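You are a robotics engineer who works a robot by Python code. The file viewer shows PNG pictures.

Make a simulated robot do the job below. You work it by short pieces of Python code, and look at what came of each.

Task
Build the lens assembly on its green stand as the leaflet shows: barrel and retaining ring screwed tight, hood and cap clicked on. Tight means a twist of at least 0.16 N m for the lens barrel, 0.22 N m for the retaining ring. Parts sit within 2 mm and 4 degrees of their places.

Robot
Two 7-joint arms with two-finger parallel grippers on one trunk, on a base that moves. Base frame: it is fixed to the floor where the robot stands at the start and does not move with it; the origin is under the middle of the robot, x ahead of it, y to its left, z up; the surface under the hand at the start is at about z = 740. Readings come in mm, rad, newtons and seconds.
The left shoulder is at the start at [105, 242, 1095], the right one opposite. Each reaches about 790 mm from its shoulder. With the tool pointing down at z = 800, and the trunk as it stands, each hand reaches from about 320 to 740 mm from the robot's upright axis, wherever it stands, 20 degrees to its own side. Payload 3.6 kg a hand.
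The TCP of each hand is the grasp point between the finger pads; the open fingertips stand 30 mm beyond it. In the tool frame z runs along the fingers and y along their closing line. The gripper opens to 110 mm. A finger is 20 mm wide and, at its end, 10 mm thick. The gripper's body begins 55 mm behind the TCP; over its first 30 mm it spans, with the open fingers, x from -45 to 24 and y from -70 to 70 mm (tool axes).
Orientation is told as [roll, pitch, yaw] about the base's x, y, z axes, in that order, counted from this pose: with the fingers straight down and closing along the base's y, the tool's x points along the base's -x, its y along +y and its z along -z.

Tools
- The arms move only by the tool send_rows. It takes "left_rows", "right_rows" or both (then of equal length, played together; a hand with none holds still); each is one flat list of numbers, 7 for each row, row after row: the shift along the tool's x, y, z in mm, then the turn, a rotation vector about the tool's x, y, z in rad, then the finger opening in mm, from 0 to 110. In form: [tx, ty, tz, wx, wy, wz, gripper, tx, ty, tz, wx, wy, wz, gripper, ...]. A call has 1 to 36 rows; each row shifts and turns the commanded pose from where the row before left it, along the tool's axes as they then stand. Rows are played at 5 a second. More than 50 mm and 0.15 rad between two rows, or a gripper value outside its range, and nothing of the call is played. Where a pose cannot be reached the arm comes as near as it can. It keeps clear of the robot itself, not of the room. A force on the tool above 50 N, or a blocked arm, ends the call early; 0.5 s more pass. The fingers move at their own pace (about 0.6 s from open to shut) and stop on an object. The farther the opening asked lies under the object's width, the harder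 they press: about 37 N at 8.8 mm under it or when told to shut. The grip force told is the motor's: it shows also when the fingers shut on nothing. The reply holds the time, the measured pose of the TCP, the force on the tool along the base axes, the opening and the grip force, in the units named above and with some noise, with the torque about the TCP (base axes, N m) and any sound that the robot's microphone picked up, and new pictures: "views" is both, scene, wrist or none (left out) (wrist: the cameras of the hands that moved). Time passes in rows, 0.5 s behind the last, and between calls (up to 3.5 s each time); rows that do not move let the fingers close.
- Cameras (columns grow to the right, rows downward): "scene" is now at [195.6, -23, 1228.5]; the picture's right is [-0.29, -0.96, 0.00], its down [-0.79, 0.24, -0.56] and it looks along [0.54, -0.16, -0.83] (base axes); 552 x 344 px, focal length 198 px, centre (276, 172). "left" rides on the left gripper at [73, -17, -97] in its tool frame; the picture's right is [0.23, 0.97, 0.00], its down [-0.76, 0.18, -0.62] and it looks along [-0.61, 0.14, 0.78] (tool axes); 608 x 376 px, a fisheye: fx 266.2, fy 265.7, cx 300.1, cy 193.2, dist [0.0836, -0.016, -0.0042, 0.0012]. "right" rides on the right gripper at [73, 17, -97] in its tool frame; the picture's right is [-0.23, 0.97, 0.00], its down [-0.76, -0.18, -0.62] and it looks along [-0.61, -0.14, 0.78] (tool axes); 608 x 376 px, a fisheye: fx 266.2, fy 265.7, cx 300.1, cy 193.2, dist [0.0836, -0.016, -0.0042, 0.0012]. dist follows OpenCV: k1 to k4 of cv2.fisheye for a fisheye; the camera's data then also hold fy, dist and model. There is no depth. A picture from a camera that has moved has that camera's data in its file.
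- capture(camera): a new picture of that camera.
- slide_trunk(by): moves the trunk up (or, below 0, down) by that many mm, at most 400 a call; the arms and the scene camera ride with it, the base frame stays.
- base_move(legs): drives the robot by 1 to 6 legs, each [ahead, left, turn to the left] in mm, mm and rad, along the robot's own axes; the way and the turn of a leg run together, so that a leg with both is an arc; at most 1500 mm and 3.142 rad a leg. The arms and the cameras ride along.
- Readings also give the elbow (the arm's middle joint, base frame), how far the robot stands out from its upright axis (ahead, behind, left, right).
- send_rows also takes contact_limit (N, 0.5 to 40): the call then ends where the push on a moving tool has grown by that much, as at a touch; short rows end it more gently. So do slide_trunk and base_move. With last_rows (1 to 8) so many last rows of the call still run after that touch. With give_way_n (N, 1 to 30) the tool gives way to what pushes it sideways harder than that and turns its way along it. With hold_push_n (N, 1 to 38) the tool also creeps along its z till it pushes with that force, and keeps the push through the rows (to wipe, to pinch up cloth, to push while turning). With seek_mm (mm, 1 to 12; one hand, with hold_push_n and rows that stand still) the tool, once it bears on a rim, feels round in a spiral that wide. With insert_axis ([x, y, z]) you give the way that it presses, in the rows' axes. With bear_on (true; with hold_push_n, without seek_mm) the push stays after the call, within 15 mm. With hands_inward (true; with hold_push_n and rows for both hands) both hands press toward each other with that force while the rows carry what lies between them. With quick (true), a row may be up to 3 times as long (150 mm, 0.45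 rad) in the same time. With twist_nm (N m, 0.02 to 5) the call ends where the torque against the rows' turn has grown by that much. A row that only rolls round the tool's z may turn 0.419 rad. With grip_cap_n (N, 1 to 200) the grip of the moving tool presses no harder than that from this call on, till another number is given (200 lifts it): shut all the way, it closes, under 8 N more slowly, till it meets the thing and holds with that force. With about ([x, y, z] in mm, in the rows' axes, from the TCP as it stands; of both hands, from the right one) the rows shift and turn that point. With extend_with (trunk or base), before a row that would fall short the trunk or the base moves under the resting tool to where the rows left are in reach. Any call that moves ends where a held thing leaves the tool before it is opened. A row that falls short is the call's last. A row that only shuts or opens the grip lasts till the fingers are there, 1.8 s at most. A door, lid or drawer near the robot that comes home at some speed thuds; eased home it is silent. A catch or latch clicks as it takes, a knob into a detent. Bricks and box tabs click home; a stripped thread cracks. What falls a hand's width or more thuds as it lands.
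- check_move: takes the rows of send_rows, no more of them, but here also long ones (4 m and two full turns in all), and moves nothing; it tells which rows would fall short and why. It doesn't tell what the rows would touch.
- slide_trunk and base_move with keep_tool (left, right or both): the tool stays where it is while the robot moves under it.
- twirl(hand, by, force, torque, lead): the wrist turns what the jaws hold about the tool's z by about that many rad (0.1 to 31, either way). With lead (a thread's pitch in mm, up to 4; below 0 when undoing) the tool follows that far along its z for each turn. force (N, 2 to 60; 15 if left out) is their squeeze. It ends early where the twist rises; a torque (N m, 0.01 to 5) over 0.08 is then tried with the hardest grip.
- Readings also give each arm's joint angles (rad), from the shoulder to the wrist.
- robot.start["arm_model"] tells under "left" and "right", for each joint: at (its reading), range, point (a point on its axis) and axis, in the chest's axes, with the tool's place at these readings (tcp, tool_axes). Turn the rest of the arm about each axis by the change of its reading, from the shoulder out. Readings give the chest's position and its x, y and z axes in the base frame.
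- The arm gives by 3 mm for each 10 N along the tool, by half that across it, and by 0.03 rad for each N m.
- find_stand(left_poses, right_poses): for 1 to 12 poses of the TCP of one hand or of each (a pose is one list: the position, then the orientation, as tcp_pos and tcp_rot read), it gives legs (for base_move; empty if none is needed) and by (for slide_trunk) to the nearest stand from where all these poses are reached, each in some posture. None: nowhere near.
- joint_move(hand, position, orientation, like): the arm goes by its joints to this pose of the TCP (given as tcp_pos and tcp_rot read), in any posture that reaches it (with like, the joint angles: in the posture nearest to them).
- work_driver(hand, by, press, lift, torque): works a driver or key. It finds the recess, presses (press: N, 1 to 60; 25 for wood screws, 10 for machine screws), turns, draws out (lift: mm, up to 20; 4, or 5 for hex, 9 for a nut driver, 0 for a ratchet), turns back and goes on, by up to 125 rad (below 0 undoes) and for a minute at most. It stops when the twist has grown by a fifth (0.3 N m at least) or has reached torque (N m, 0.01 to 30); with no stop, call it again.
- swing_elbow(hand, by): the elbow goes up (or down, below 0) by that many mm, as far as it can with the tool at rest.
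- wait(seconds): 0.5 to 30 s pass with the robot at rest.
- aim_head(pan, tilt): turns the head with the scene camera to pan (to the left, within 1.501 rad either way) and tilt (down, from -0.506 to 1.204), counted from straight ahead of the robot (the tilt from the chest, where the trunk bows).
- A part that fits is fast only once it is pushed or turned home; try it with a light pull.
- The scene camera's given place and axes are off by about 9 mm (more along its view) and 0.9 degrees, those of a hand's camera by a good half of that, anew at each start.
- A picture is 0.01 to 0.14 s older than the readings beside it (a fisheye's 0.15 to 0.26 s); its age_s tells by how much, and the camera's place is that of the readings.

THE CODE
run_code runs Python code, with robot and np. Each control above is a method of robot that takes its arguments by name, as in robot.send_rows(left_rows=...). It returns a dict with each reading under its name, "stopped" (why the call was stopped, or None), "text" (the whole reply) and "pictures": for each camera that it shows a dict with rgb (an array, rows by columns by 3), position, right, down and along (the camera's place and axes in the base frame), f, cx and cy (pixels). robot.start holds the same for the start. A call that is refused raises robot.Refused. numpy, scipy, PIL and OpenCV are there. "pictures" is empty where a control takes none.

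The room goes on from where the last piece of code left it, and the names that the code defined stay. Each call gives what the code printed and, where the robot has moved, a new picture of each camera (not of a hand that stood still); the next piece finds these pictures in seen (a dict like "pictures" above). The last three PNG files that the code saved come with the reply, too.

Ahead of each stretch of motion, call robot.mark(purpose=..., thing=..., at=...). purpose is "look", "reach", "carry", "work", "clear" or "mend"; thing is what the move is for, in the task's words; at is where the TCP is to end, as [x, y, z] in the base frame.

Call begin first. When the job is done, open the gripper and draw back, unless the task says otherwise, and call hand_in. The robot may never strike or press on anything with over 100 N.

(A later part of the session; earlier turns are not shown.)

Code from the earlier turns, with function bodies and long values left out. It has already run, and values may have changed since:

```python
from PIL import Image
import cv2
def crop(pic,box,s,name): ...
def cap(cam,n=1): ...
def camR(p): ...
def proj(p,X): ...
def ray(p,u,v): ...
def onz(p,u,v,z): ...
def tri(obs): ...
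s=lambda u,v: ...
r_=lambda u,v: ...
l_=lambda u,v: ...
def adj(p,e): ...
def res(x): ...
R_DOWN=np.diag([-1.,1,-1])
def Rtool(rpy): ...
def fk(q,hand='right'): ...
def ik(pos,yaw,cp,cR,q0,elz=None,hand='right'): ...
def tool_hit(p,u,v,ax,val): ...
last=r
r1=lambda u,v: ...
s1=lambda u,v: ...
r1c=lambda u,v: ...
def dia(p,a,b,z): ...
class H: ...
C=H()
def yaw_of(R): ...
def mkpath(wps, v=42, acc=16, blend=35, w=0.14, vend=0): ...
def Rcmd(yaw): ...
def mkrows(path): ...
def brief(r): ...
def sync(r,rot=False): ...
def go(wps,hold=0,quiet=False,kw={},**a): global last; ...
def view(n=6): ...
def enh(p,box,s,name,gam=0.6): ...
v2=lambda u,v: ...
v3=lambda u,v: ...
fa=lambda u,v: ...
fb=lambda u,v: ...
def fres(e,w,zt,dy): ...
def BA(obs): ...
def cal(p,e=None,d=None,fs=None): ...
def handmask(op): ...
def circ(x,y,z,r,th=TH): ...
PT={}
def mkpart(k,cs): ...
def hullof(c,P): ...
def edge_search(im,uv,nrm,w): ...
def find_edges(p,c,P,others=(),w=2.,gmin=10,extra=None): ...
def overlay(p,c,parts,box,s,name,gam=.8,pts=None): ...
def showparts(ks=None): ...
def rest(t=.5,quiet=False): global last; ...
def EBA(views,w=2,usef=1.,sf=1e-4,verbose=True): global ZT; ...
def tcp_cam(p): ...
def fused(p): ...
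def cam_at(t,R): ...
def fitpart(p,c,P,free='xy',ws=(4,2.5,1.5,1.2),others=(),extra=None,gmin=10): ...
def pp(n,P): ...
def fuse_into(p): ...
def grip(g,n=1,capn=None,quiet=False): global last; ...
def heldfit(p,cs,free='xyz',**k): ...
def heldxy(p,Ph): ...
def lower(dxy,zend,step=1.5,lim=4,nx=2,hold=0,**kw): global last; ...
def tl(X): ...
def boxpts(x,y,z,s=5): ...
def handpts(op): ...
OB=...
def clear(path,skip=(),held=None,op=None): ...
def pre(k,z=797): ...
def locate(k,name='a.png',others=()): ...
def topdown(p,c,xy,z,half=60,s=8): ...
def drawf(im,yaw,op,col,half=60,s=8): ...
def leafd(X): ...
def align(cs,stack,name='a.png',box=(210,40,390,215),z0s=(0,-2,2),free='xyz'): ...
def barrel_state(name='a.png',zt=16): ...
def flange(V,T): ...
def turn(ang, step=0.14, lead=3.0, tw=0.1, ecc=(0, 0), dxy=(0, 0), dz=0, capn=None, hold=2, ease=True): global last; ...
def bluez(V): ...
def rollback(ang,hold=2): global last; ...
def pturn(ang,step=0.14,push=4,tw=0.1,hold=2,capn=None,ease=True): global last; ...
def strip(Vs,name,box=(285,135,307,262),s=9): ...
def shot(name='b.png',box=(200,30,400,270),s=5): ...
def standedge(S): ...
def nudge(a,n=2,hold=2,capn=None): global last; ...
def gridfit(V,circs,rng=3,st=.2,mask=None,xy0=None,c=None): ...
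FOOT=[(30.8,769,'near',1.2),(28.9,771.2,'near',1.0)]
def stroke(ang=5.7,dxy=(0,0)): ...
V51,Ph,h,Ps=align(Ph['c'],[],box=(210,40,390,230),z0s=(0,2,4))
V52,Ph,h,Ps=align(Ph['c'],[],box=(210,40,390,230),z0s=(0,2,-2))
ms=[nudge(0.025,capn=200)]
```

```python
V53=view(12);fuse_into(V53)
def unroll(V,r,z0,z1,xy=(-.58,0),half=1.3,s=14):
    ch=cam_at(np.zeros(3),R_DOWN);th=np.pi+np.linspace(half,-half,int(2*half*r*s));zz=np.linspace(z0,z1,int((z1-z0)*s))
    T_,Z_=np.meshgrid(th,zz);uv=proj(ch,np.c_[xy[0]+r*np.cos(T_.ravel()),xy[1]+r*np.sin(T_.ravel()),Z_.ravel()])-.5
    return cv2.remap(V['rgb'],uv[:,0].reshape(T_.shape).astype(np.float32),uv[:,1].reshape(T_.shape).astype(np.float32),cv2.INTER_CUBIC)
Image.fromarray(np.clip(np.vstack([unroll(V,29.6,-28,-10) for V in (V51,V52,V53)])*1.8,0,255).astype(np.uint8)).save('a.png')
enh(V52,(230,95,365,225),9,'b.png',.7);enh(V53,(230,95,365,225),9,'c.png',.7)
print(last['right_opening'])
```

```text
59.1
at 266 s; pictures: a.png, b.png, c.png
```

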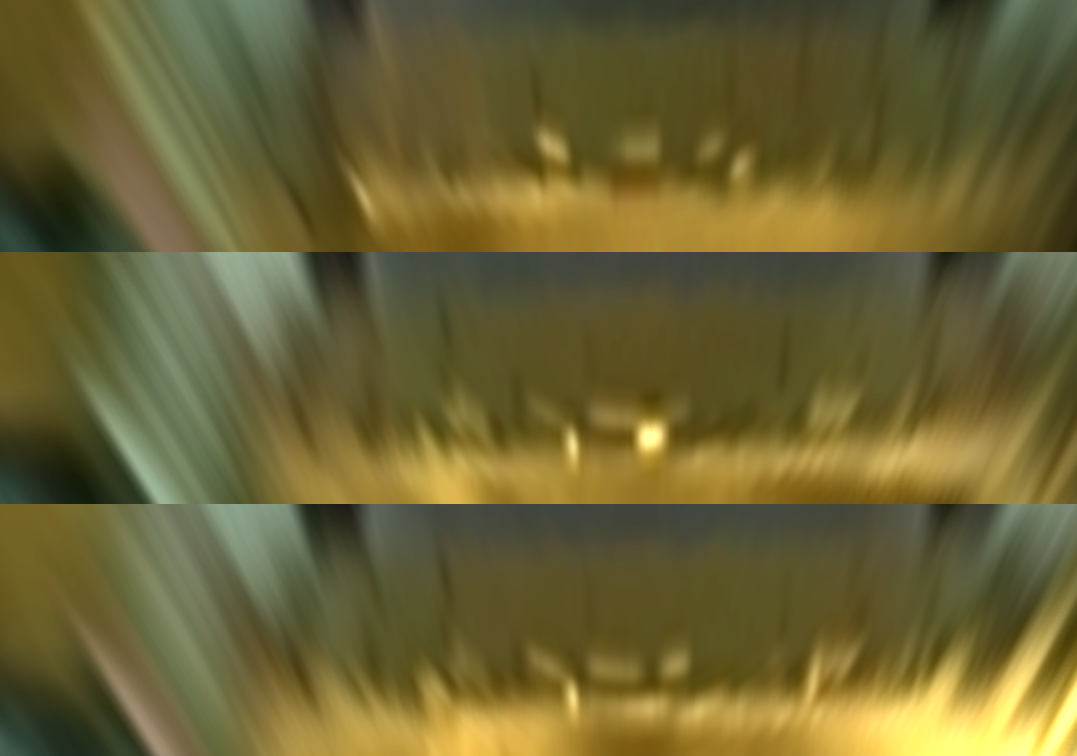

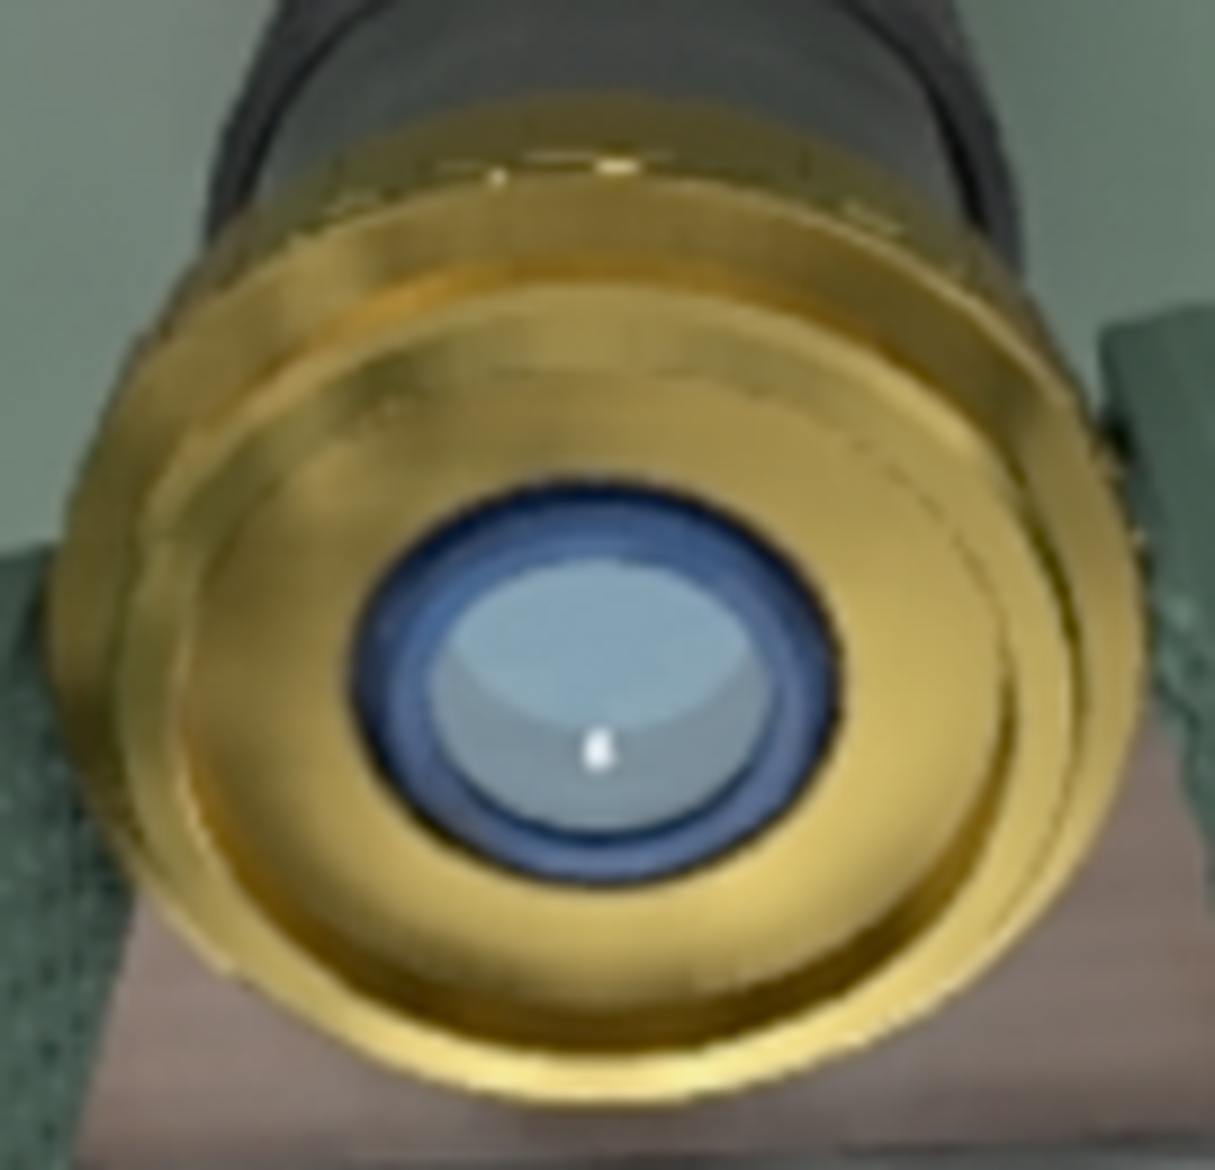

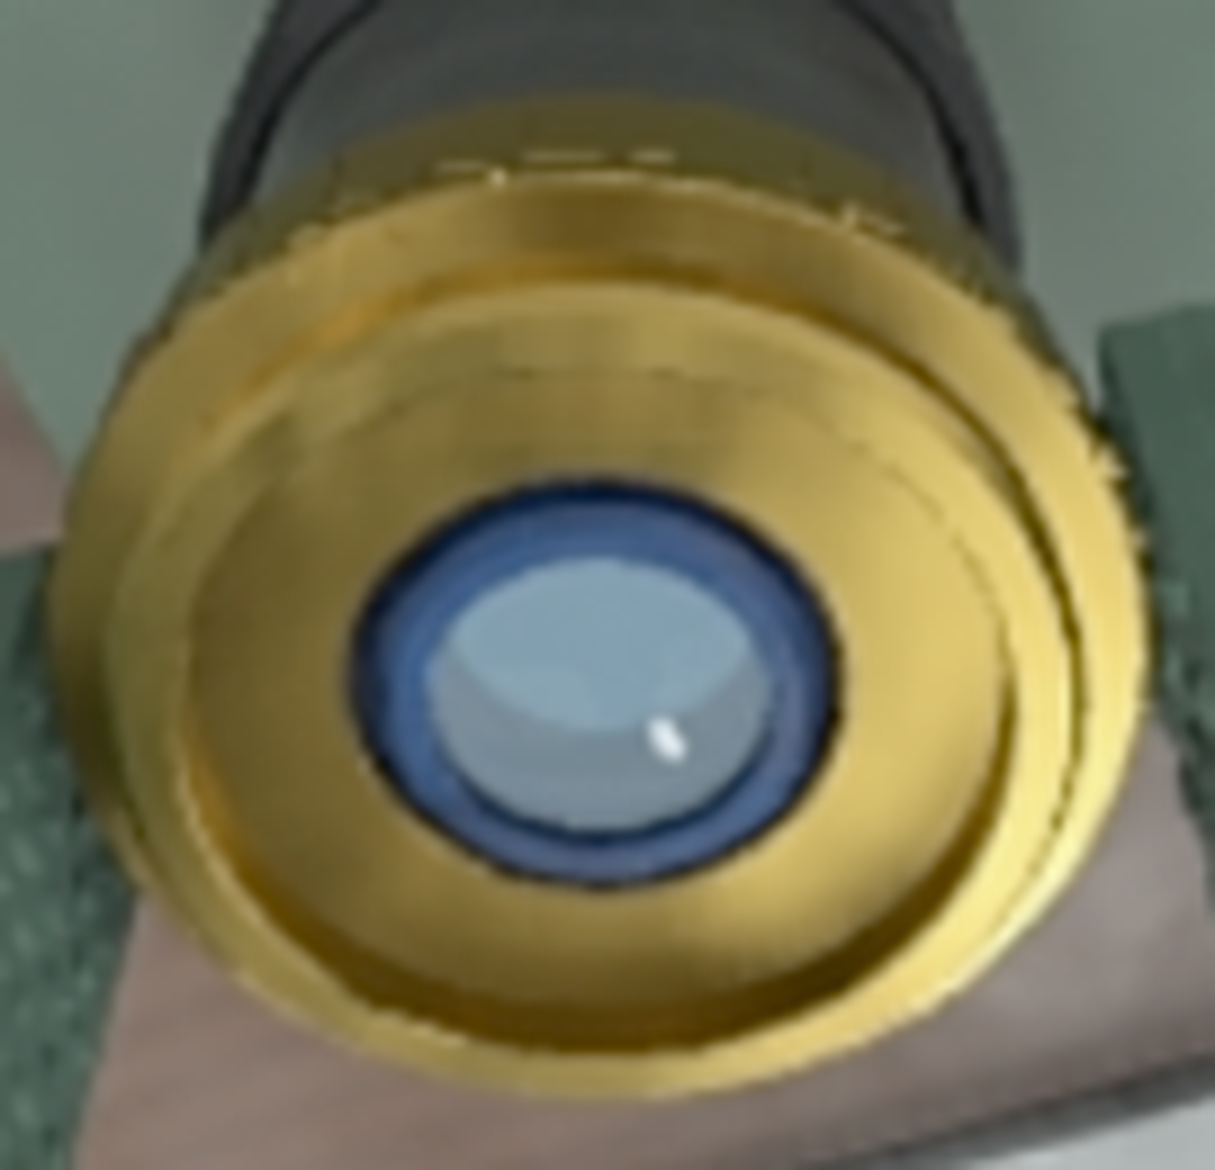

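```python
def st(V,box,s,lo,hi):
    g=V['rgb'][box[1]:box[3],box[0]:box[2]].astype(float).mean(2);return cv2.resize(np.clip((g-lo)/(hi-lo)*255,0,255).astype(np.uint8),None,fx=s,fy=s,interpolation=cv2.INTER_CUBIC)
Image.fromarray(np.vstack([st(V,(245,55,350,115),11,20,90) for V in (V52,V53)])).save('a.png')
L6=cap('left',16);S6=cap('scene',8)
enh(L6,(130,45,210,125),12,'b.png',.6);enh(S6,(245,125,290,170),20,'c.png',.6)
```

```text
at 266 s; pictures: a.png, b.png, c.png
```

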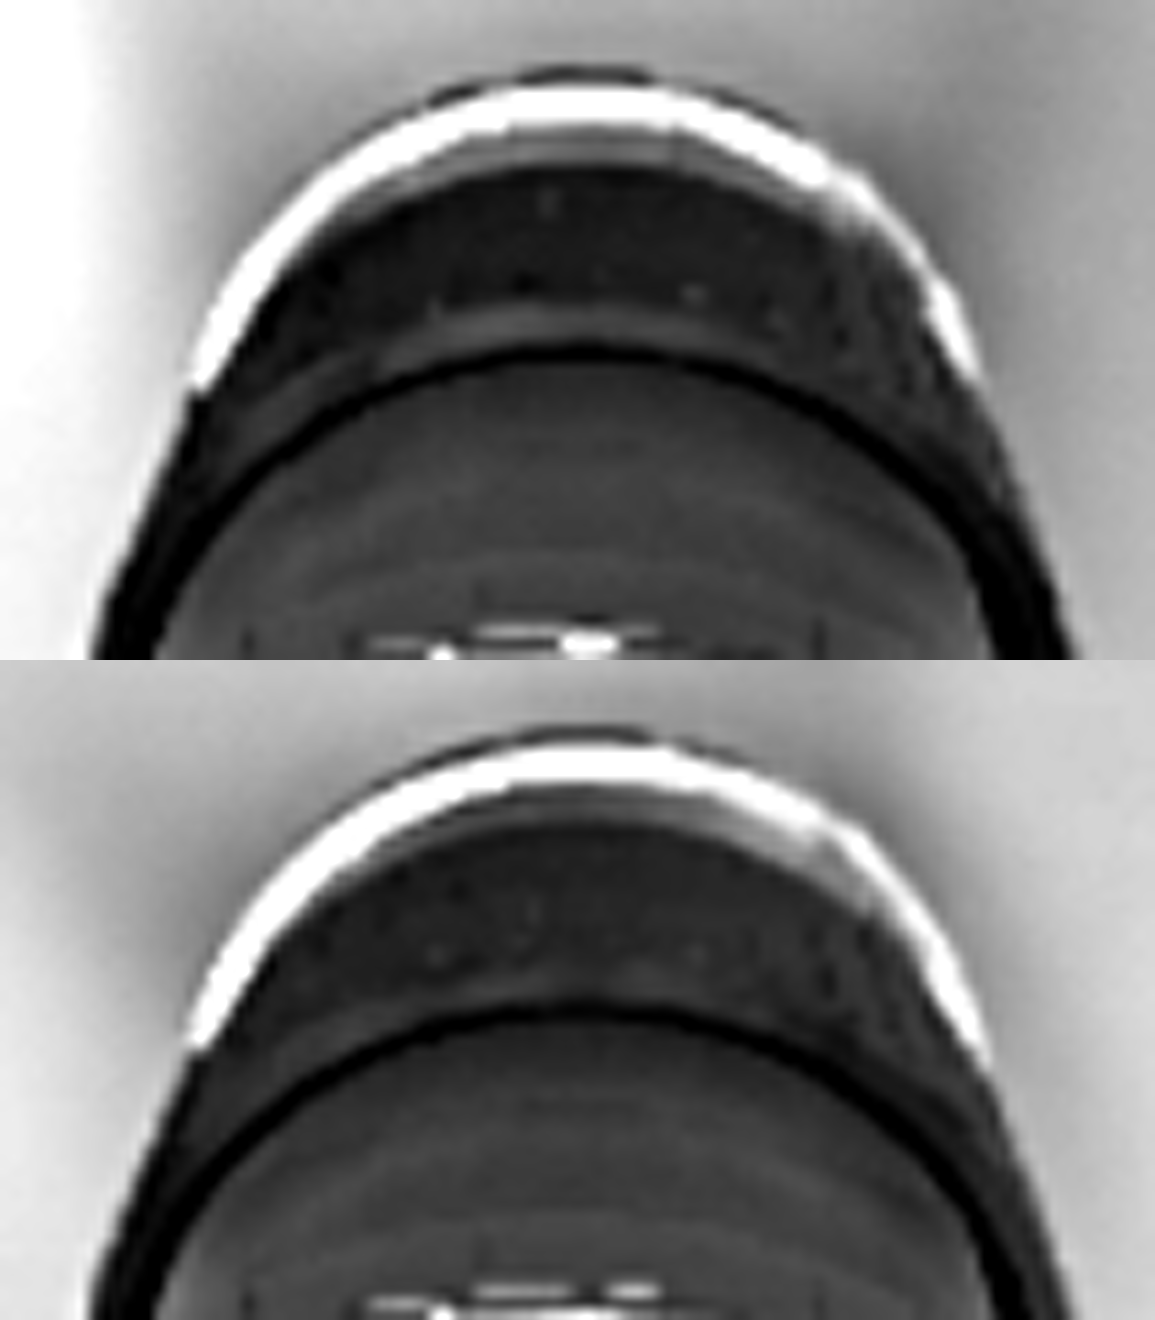

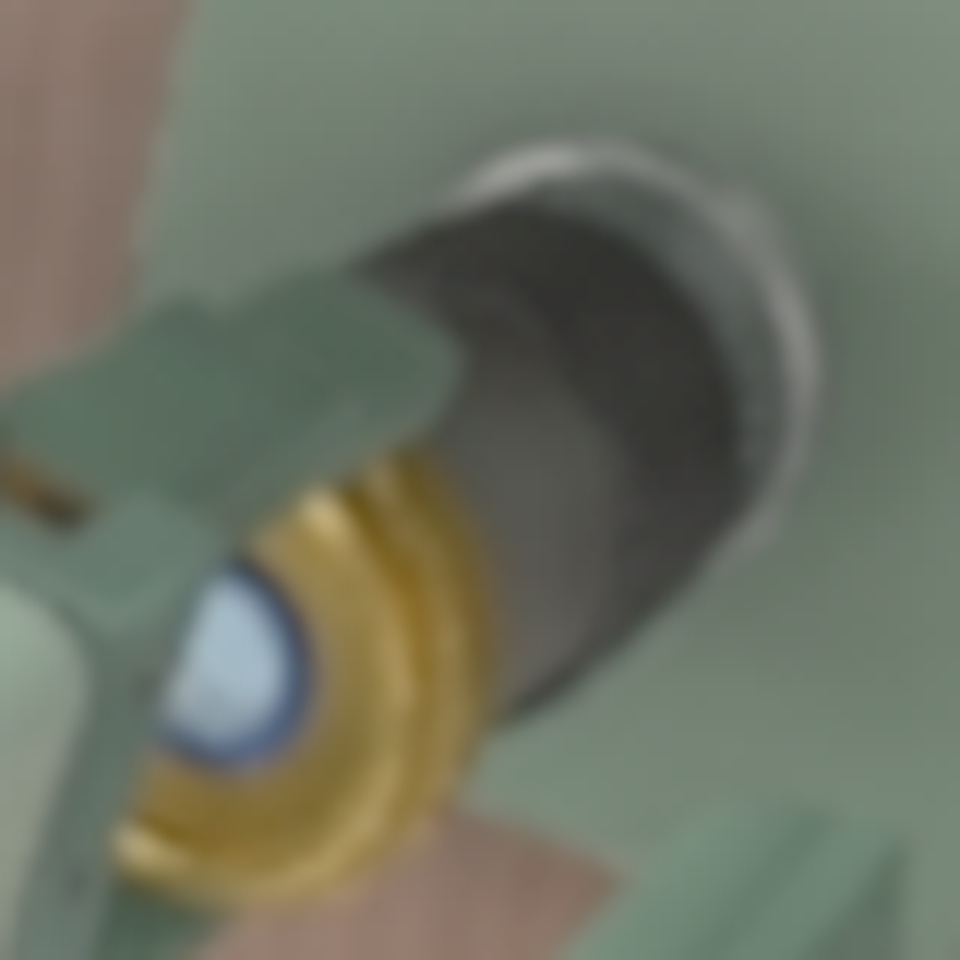

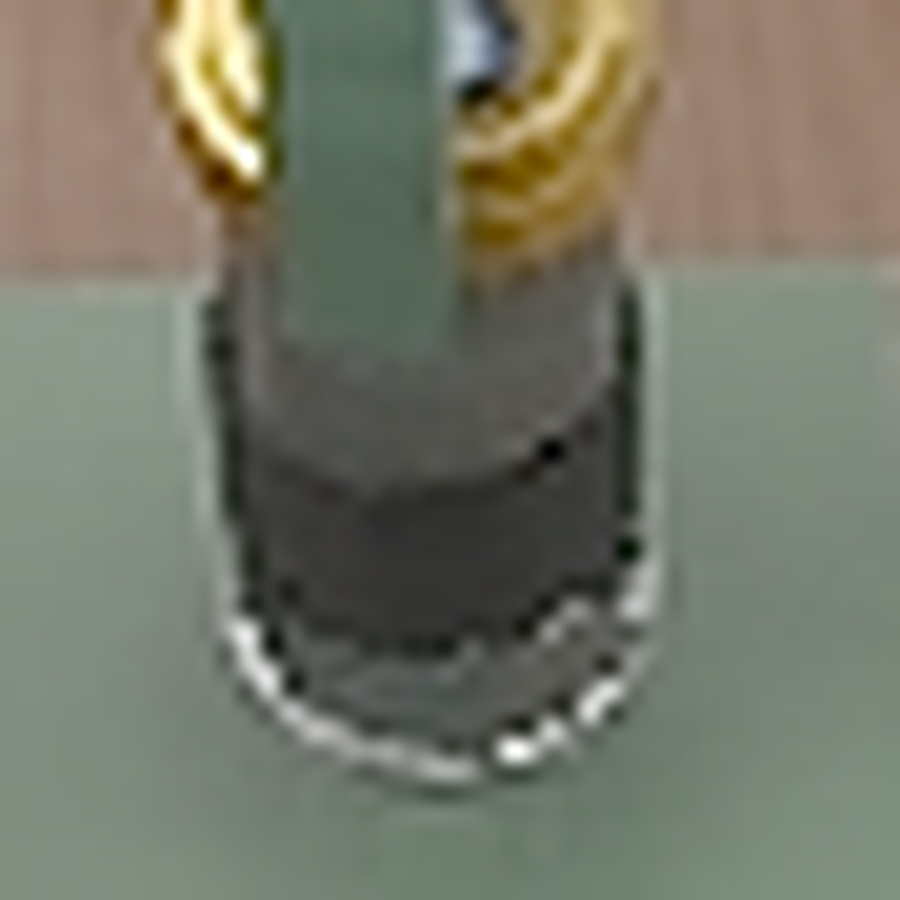

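```python
print([rest(.5,True)['right_moment'][2] for i in range(4)])
S6=cap('scene',10);V53=view(12)
nudge(0.075,n=3)
S7=cap('scene',10);V54=view(12)
Image.fromarray(np.vstack([st(V,(245,55,350,115),11,20,90) for V in (V53,V54)])).save('a.png')
Image.fromarray(np.hstack([st(V,(250,130,285,170),20,10,130) for V in (S6,S7)])).save('b.png')
```

```text
[0.12, 0.14, 0.1, 0.07]
-2.056 [-0.001, -0.003, -2.044] M [-0.01, -0.04, 0.21] F [-2.2, -0.1, 1.3] 36.4 None []
at 269 s; pictures: scene, right, a.png, b.png
```

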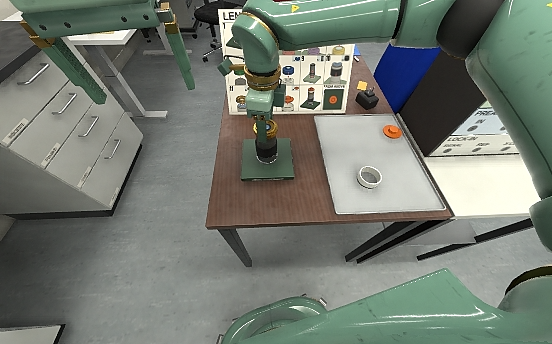

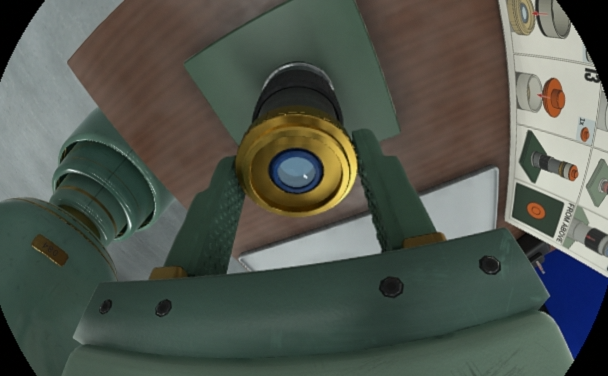

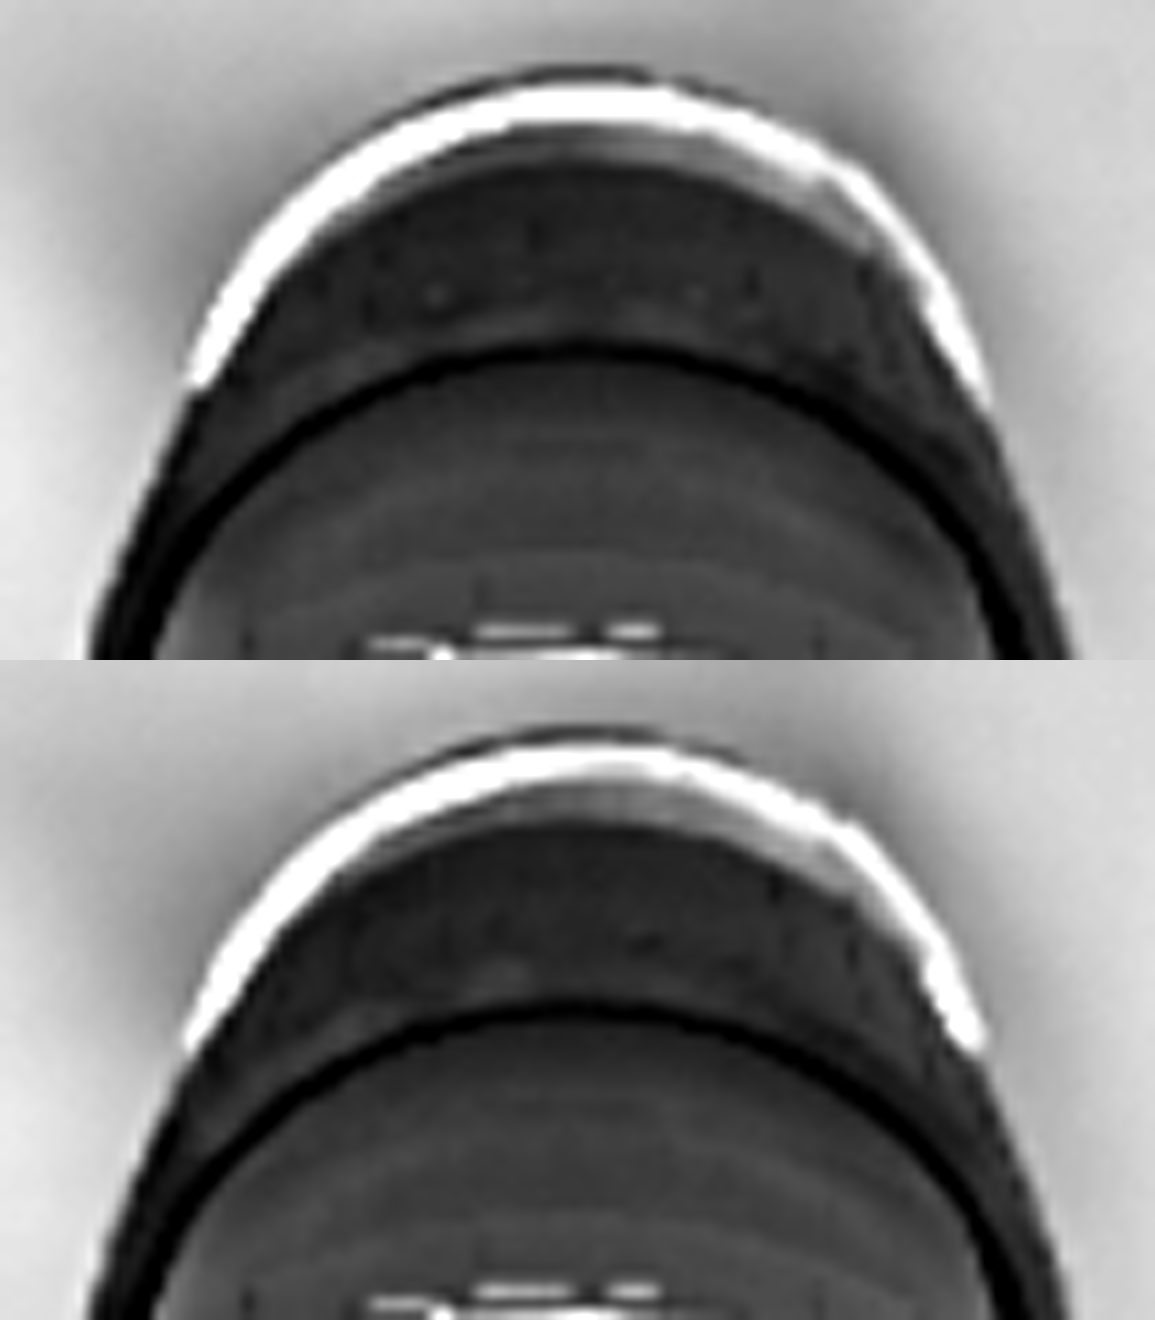

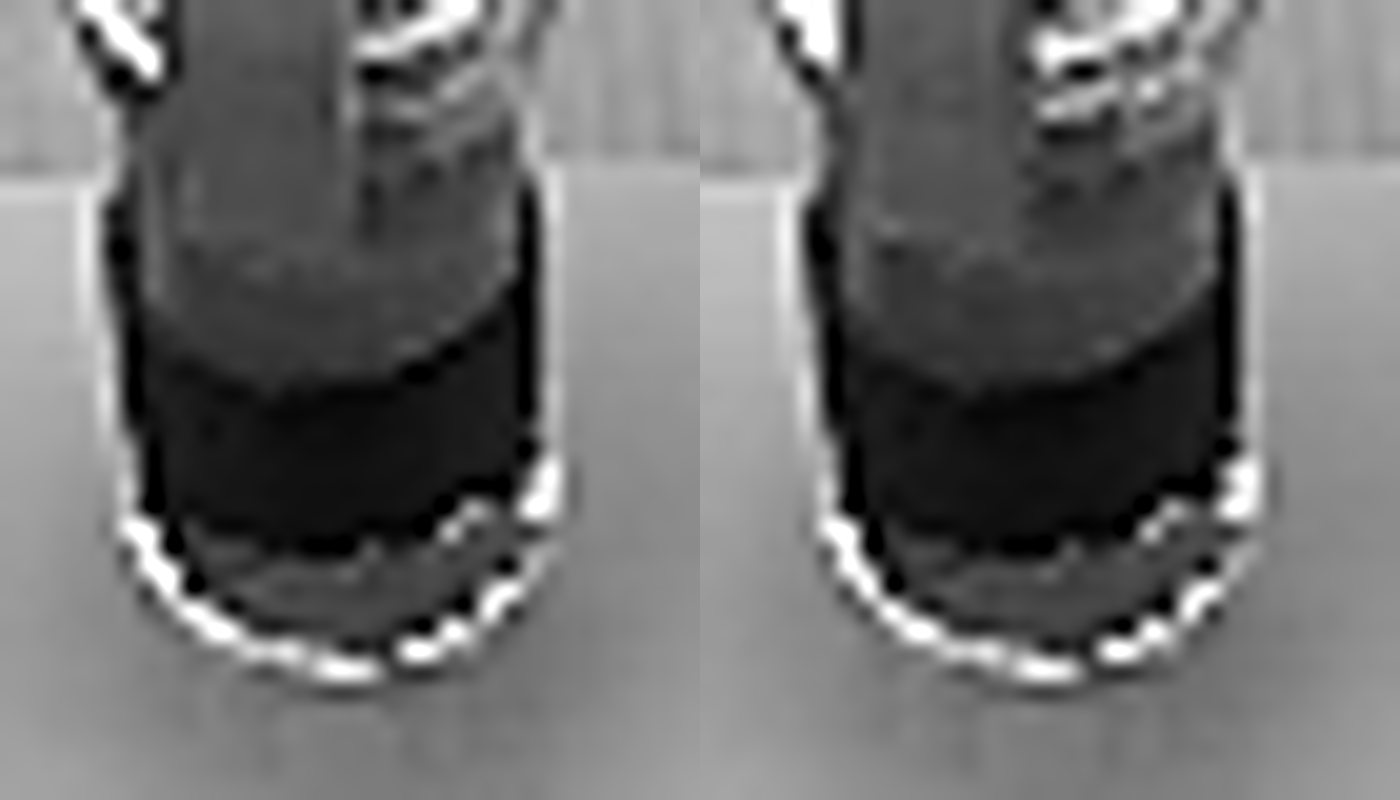

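```python
m0=[rest(.5,True)['right_moment'][2] for i in range(2)];print(m0)
r=pturn(0.4,step=0.02,push=None,tw=round(0.36-np.mean(m0),2),hold=0,ease=False)
S8=cap('scene',10);print(standedge(S8))
Image.fromarray(np.hstack([st(V,(250,130,285,170),20,10,130) for V in (S7,S8)])).save('b.png')
```

```text
[0.17, 0.14]
t 274.4 stop None tcp [600.9, 126.5, 894.7] [-0.001, -0.003, -2.442] cmd [601.  125.7 900. ] -2.456 
  F [-2.7, -0.2, 0.0] M [-0.05, 0.0, 0.28] open 59.1 35.9 q [1.939, 0.417, -1.801, 1.548, -1.95, 1.677, -0.105] el [445.9, -111.6, 1133.4] chest [134.4, 228.8, 1103.0]
  >> right joints allow a turn about the tool's z of: [3.491, -2.967]
[7.22, 6.92, 6.86, 5.9]
at 274 s; pictures: scene, right, b.png
```

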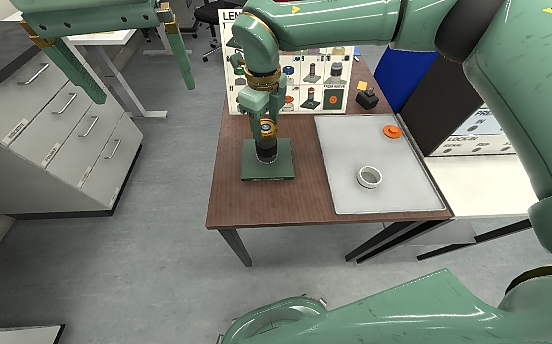

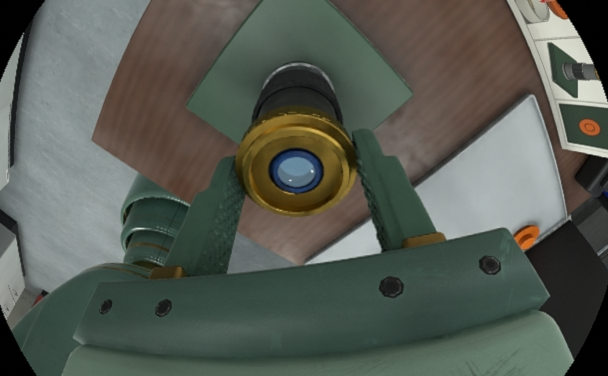

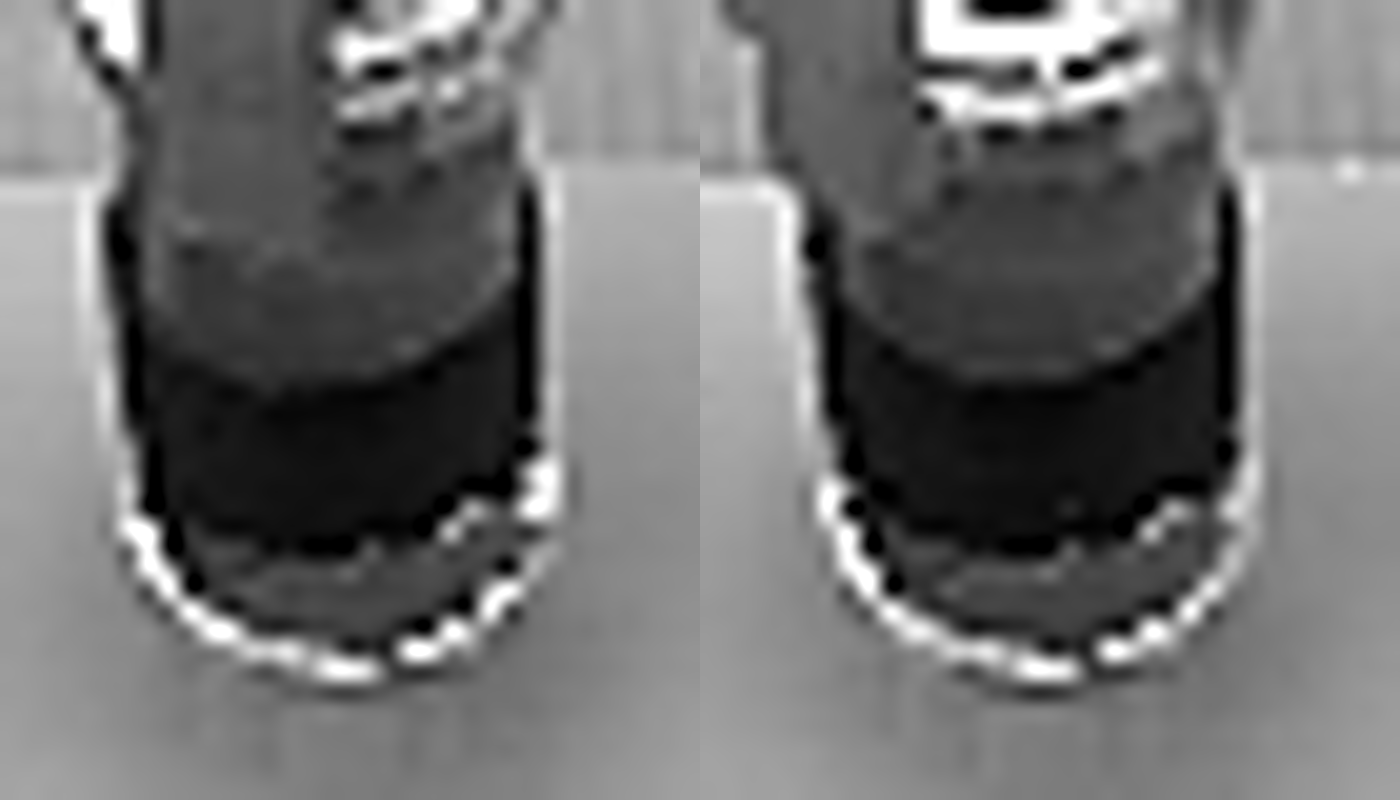

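```python
r=pturn(0.3,step=0.02,push=None,tw=0.16,hold=0,ease=False)
print([rest(.5,True)['right_moment'][2] for i in range(1)])
S9=cap('scene',10);print(standedge(S9));V55=view(10)
Image.fromarray(np.hstack([st(V,(250,130,285,170),20,10,130) for V in (S8,S9)])).save('b.png')
Image.fromarray(np.clip(np.vstack([unroll(V,29.6,-28,-10) for V in (V53,V54,V55)])*1.8,0,255).astype(np.uint8)).save('a.png')
```

```text
t 278.1 stop None tcp [600.9, 126.4, 894.6] [-0.003, -0.003, -2.744] cmd [601.  125.7 899.9] -2.756 
  F [-2.2, 1.2, 0.4] M [0.01, -0.02, 0.35] open 59.1 36.5 q [1.92, 0.421, -1.777, 1.546, -1.976, 1.702, 0.188] el [445.8, -115.0, 1127.8] chest [134.2, 228.8, 1103.1]
  >> right joints allow a turn about the tool's z of: [3.142, -3.142]
[0.3]
[7.21, 6.85, 6.81, 6.05]
at 279 s; pictures: scene, right, b.png, a.png
```

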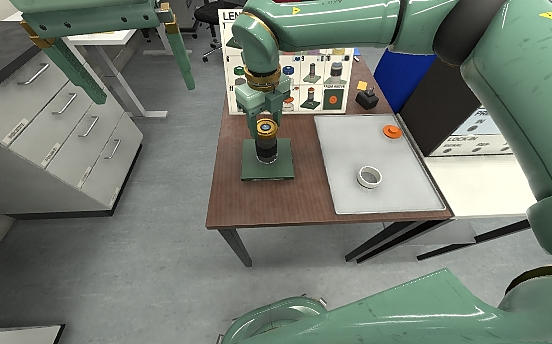

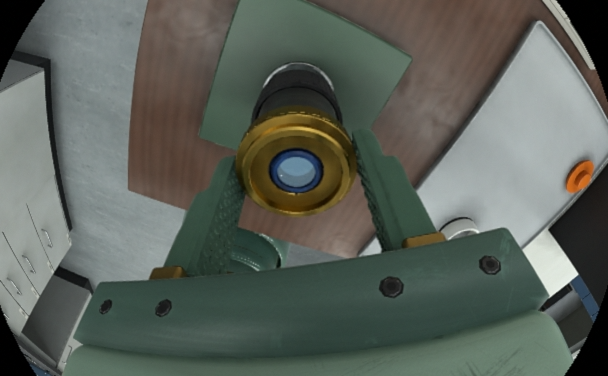

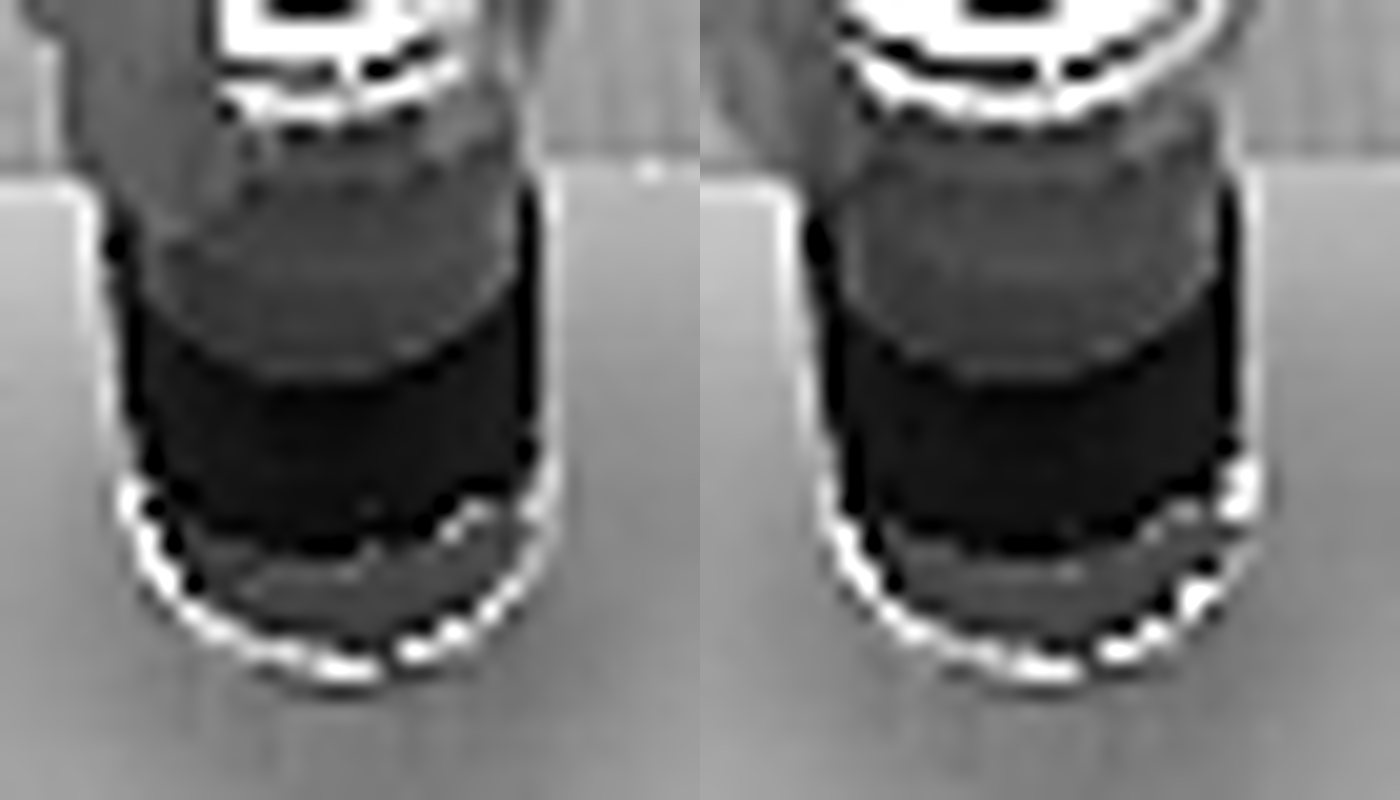

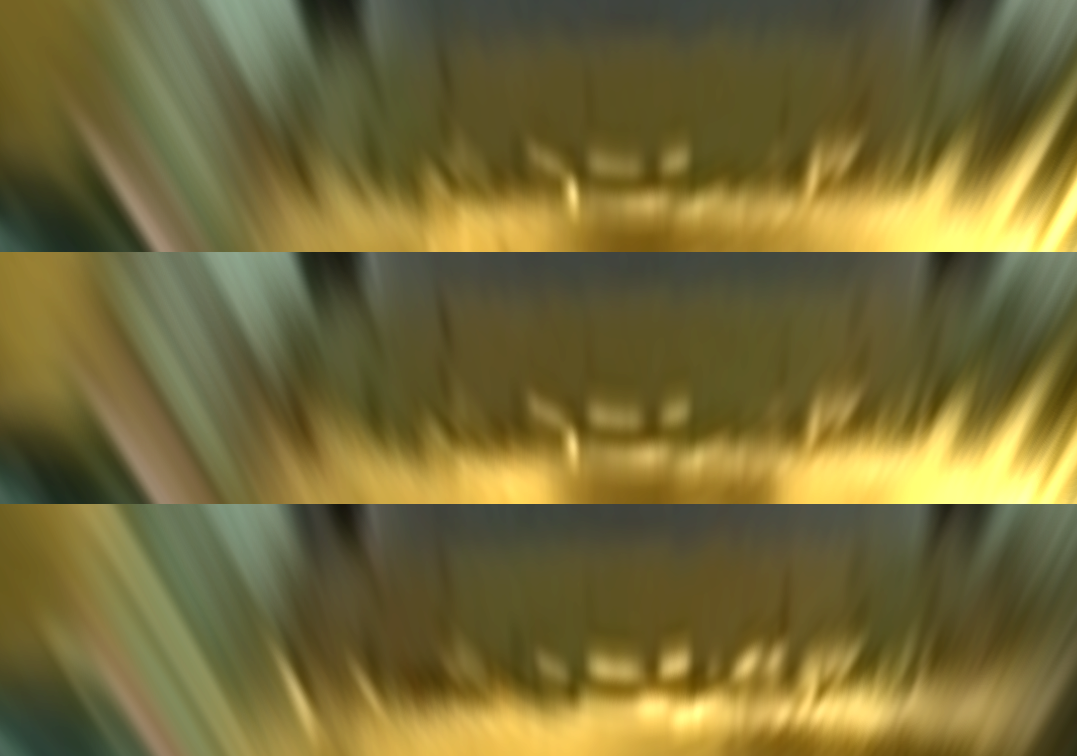

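```python
robot.mark(purpose='clear',thing='retaining ring',at=[601,126,945])
grip(74,1,quiet=True);print(last['right_opening'],last['right_tcp_pos']);C.p[2]=895.
OB['stack']=(PT['mount']['xy'],30,886)
OFF=np.array([0.3,0.3,0])
robot.mark(purpose='reach',thing='hood',at=[452,-130,779])
W=[(C.p[0],C.p[1],950,C.yaw+0.1,74),(*pre('hood',870),-1.5,74),(*pre('hood',810),-1.5,74)]
path=mkpath(W,blend=28);cl=clear(path,['hood']);print(cl);assert min(cl.values(),default=99)>3
go(W,hold=2,blend=28)
V56,P,d=locate('hood')
```

```text
74.1 [601.6, 126.4, 894.2]
{'stack': 6.7}
t 282.9 stop None tcp [453.3, -130.0, 810.4] [0.0, -0.003, -1.503] cmd [ 452.3 -129.5  810. ] -1.5 
  F [0.1, -0.2, -0.1] M [-0.02, -0.02, 0.0] open 74.1 0.0 q [1.981, 1.335, -2.117, 2.157, -2.178, 1.47, -1.225] el [249.3, -313.6, 1100.9] chest [134.5, 228.7, 1103.0]
  >> right_mean force: [0.11, -0.1, -0.28]
  >> right joints allow a turn about the tool's z of: [4.189, -1.745]
t [ 453.229 -130.787  810.342] tc [ 453.158 -131.574  810.285]
xy [ 453.38 -129.74] [(29.4, 746.5), (29.4, 770.5), (26.3, 769.4)] med 0.23 n 152
xyz [ 453.33 -129.99] [(29.4, 746.1), (29.4, 770.1), (26.3, 768.9)] med 0.16 n 155
offset [0.1   0.795] floor below tcp 64.26700581361865
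at 283 s; pictures: scene, right, a.png
```

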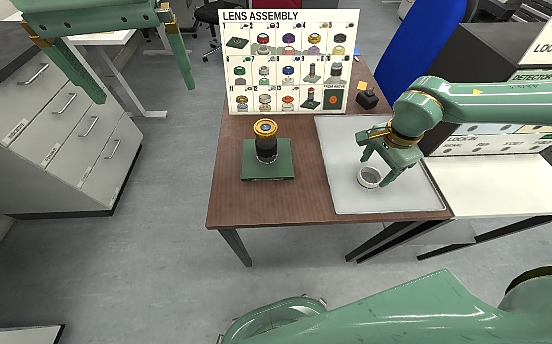

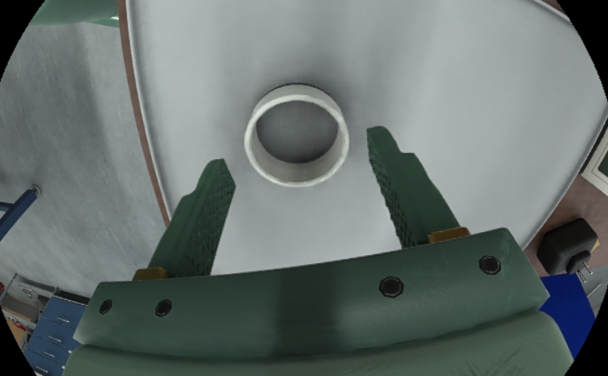

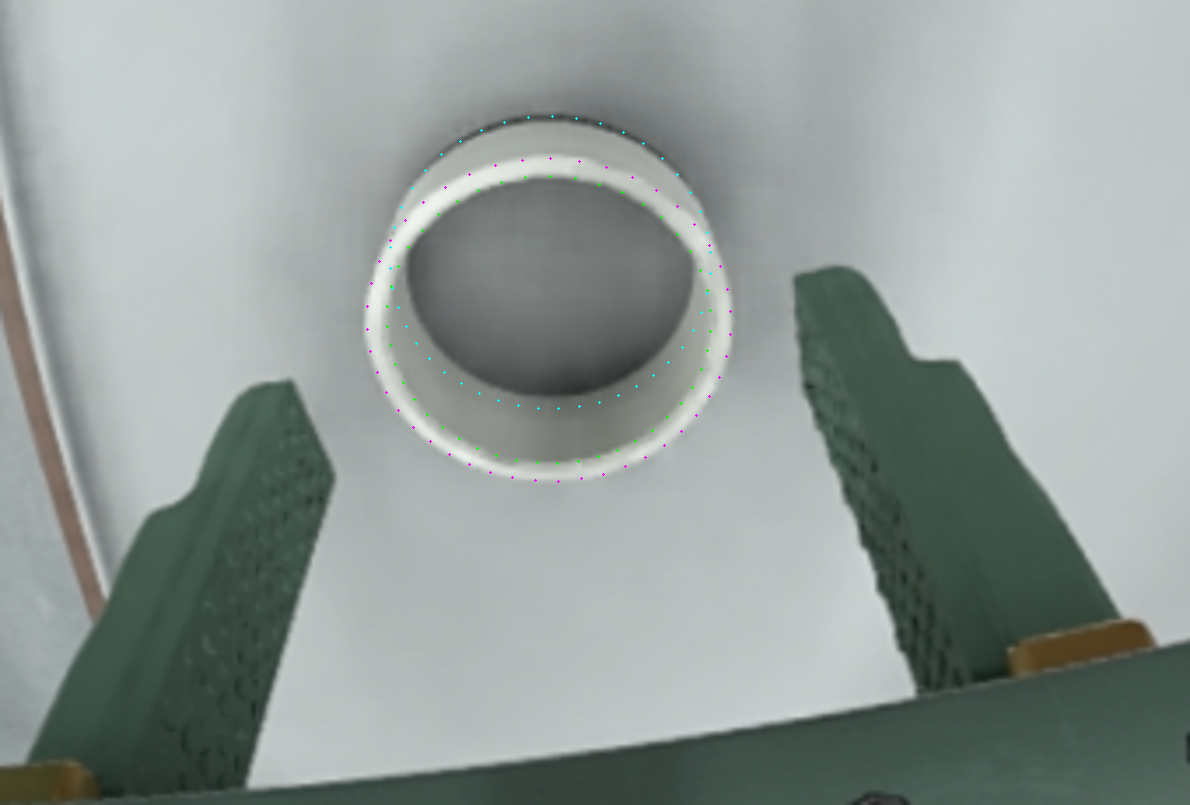

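```python
go([(*(C.p[:2]+d),779,-1.5,74)])
r=grip(45,2,200);assert 55<r['right_opening']<62
robot.mark(purpose='carry',thing='hood',at=[601,126,914])
del OB['hood']
W=[(C.p[0],C.p[1],868,-1.5,45),(565,66,953,-1.75,45),(601.0,126.0,953,-1.8,45),(601.0,126.0,926,-1.8,45)]
go(W,hold=2,blend=28)
V57,Ph,h,Ps=align([[29.4,-33,'s'],[29.4,-9,'s'],[26.3,-10.1,'f']],[],box=(200,40,400,230))
xa,pa=gridfit(V57,FOOT);xb,pb=gridfit(V57,[(29.6,869.2,'near',.7),(29.6,880.7,'near',.8)]);print(xa,xb)
overlay(V57,None,[],(200,40,400,230),6,'b.png',pts=np.vstack([pa,pb])[::2]);
```

```text
t 284.1 stop None tcp [452.7, -128.6, 780.1] [-0.001, -0.003, -1.503] cmd [ 452.4 -128.7  779. ] -1.5 
  F [-0.1, -0.4, -0.1] M [0.01, 0.01, -0.01] open 74.1 0.0 q [1.934, 1.29, -2.178, 2.119, -2.19, 1.353, -1.154] el [264.3, -308.2, 1093.7] chest [134.7, 228.7, 1102.8]
  >> right joints allow a turn about the tool's z of: [4.189, -1.92]
t 284.9 stop None tcp [452.0, -129.9, 778.8] [-0.001, -0.003, -1.503] cmd [ 452.4 -128.7  779. ] -1.5 
  F [0.0, 0.3, -0.3] M [-0.01, -0.04, 0.0] open 57.7 36.7 q [1.934, 1.292, -2.176, 2.117, -2.189, 1.354, -1.157] el [260.6, -308.1, 1093.9] chest [134.6, 228.7, 1102.8]
  >> right_mean force: [-0.11, 0.35, -0.11]
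  >> right joints allow a turn about the tool's z of: [4.189, -1.92]
t 288.0 stop None tcp [601.4, 126.5, 925.9] [0.001, -0.001, -1.801] cmd [601. 126. 926.] -1.8 
  F [-0.9, 0.5, -0.4] M [-0.04, 0.02, 0.0] open 57.7 37.4 q [2.025, 0.412, -1.829, 1.546, -1.88, 1.695, -0.766] el [444.6, -114.8, 1156.1] chest [134.1, 228.0, 1103.3]
  >> right_mean force: [0.12, 0.44, -0.6]
  >> right joints allow a turn about the tool's z of: [4.189, -2.269]
held [ 1.07 -0.08] [(29.4, -33.0), (29.4, -9.0), (26.3, -10.1)] med 0.2 n 110
t [601.382 125.573 926.179] tc [601.364 124.646 926.458] held at [601.074 124.474 893.2  ]
[600.725 125.004] [600.925 125.804]
at 288 s; pictures: scene, right, a.png, b.png
```

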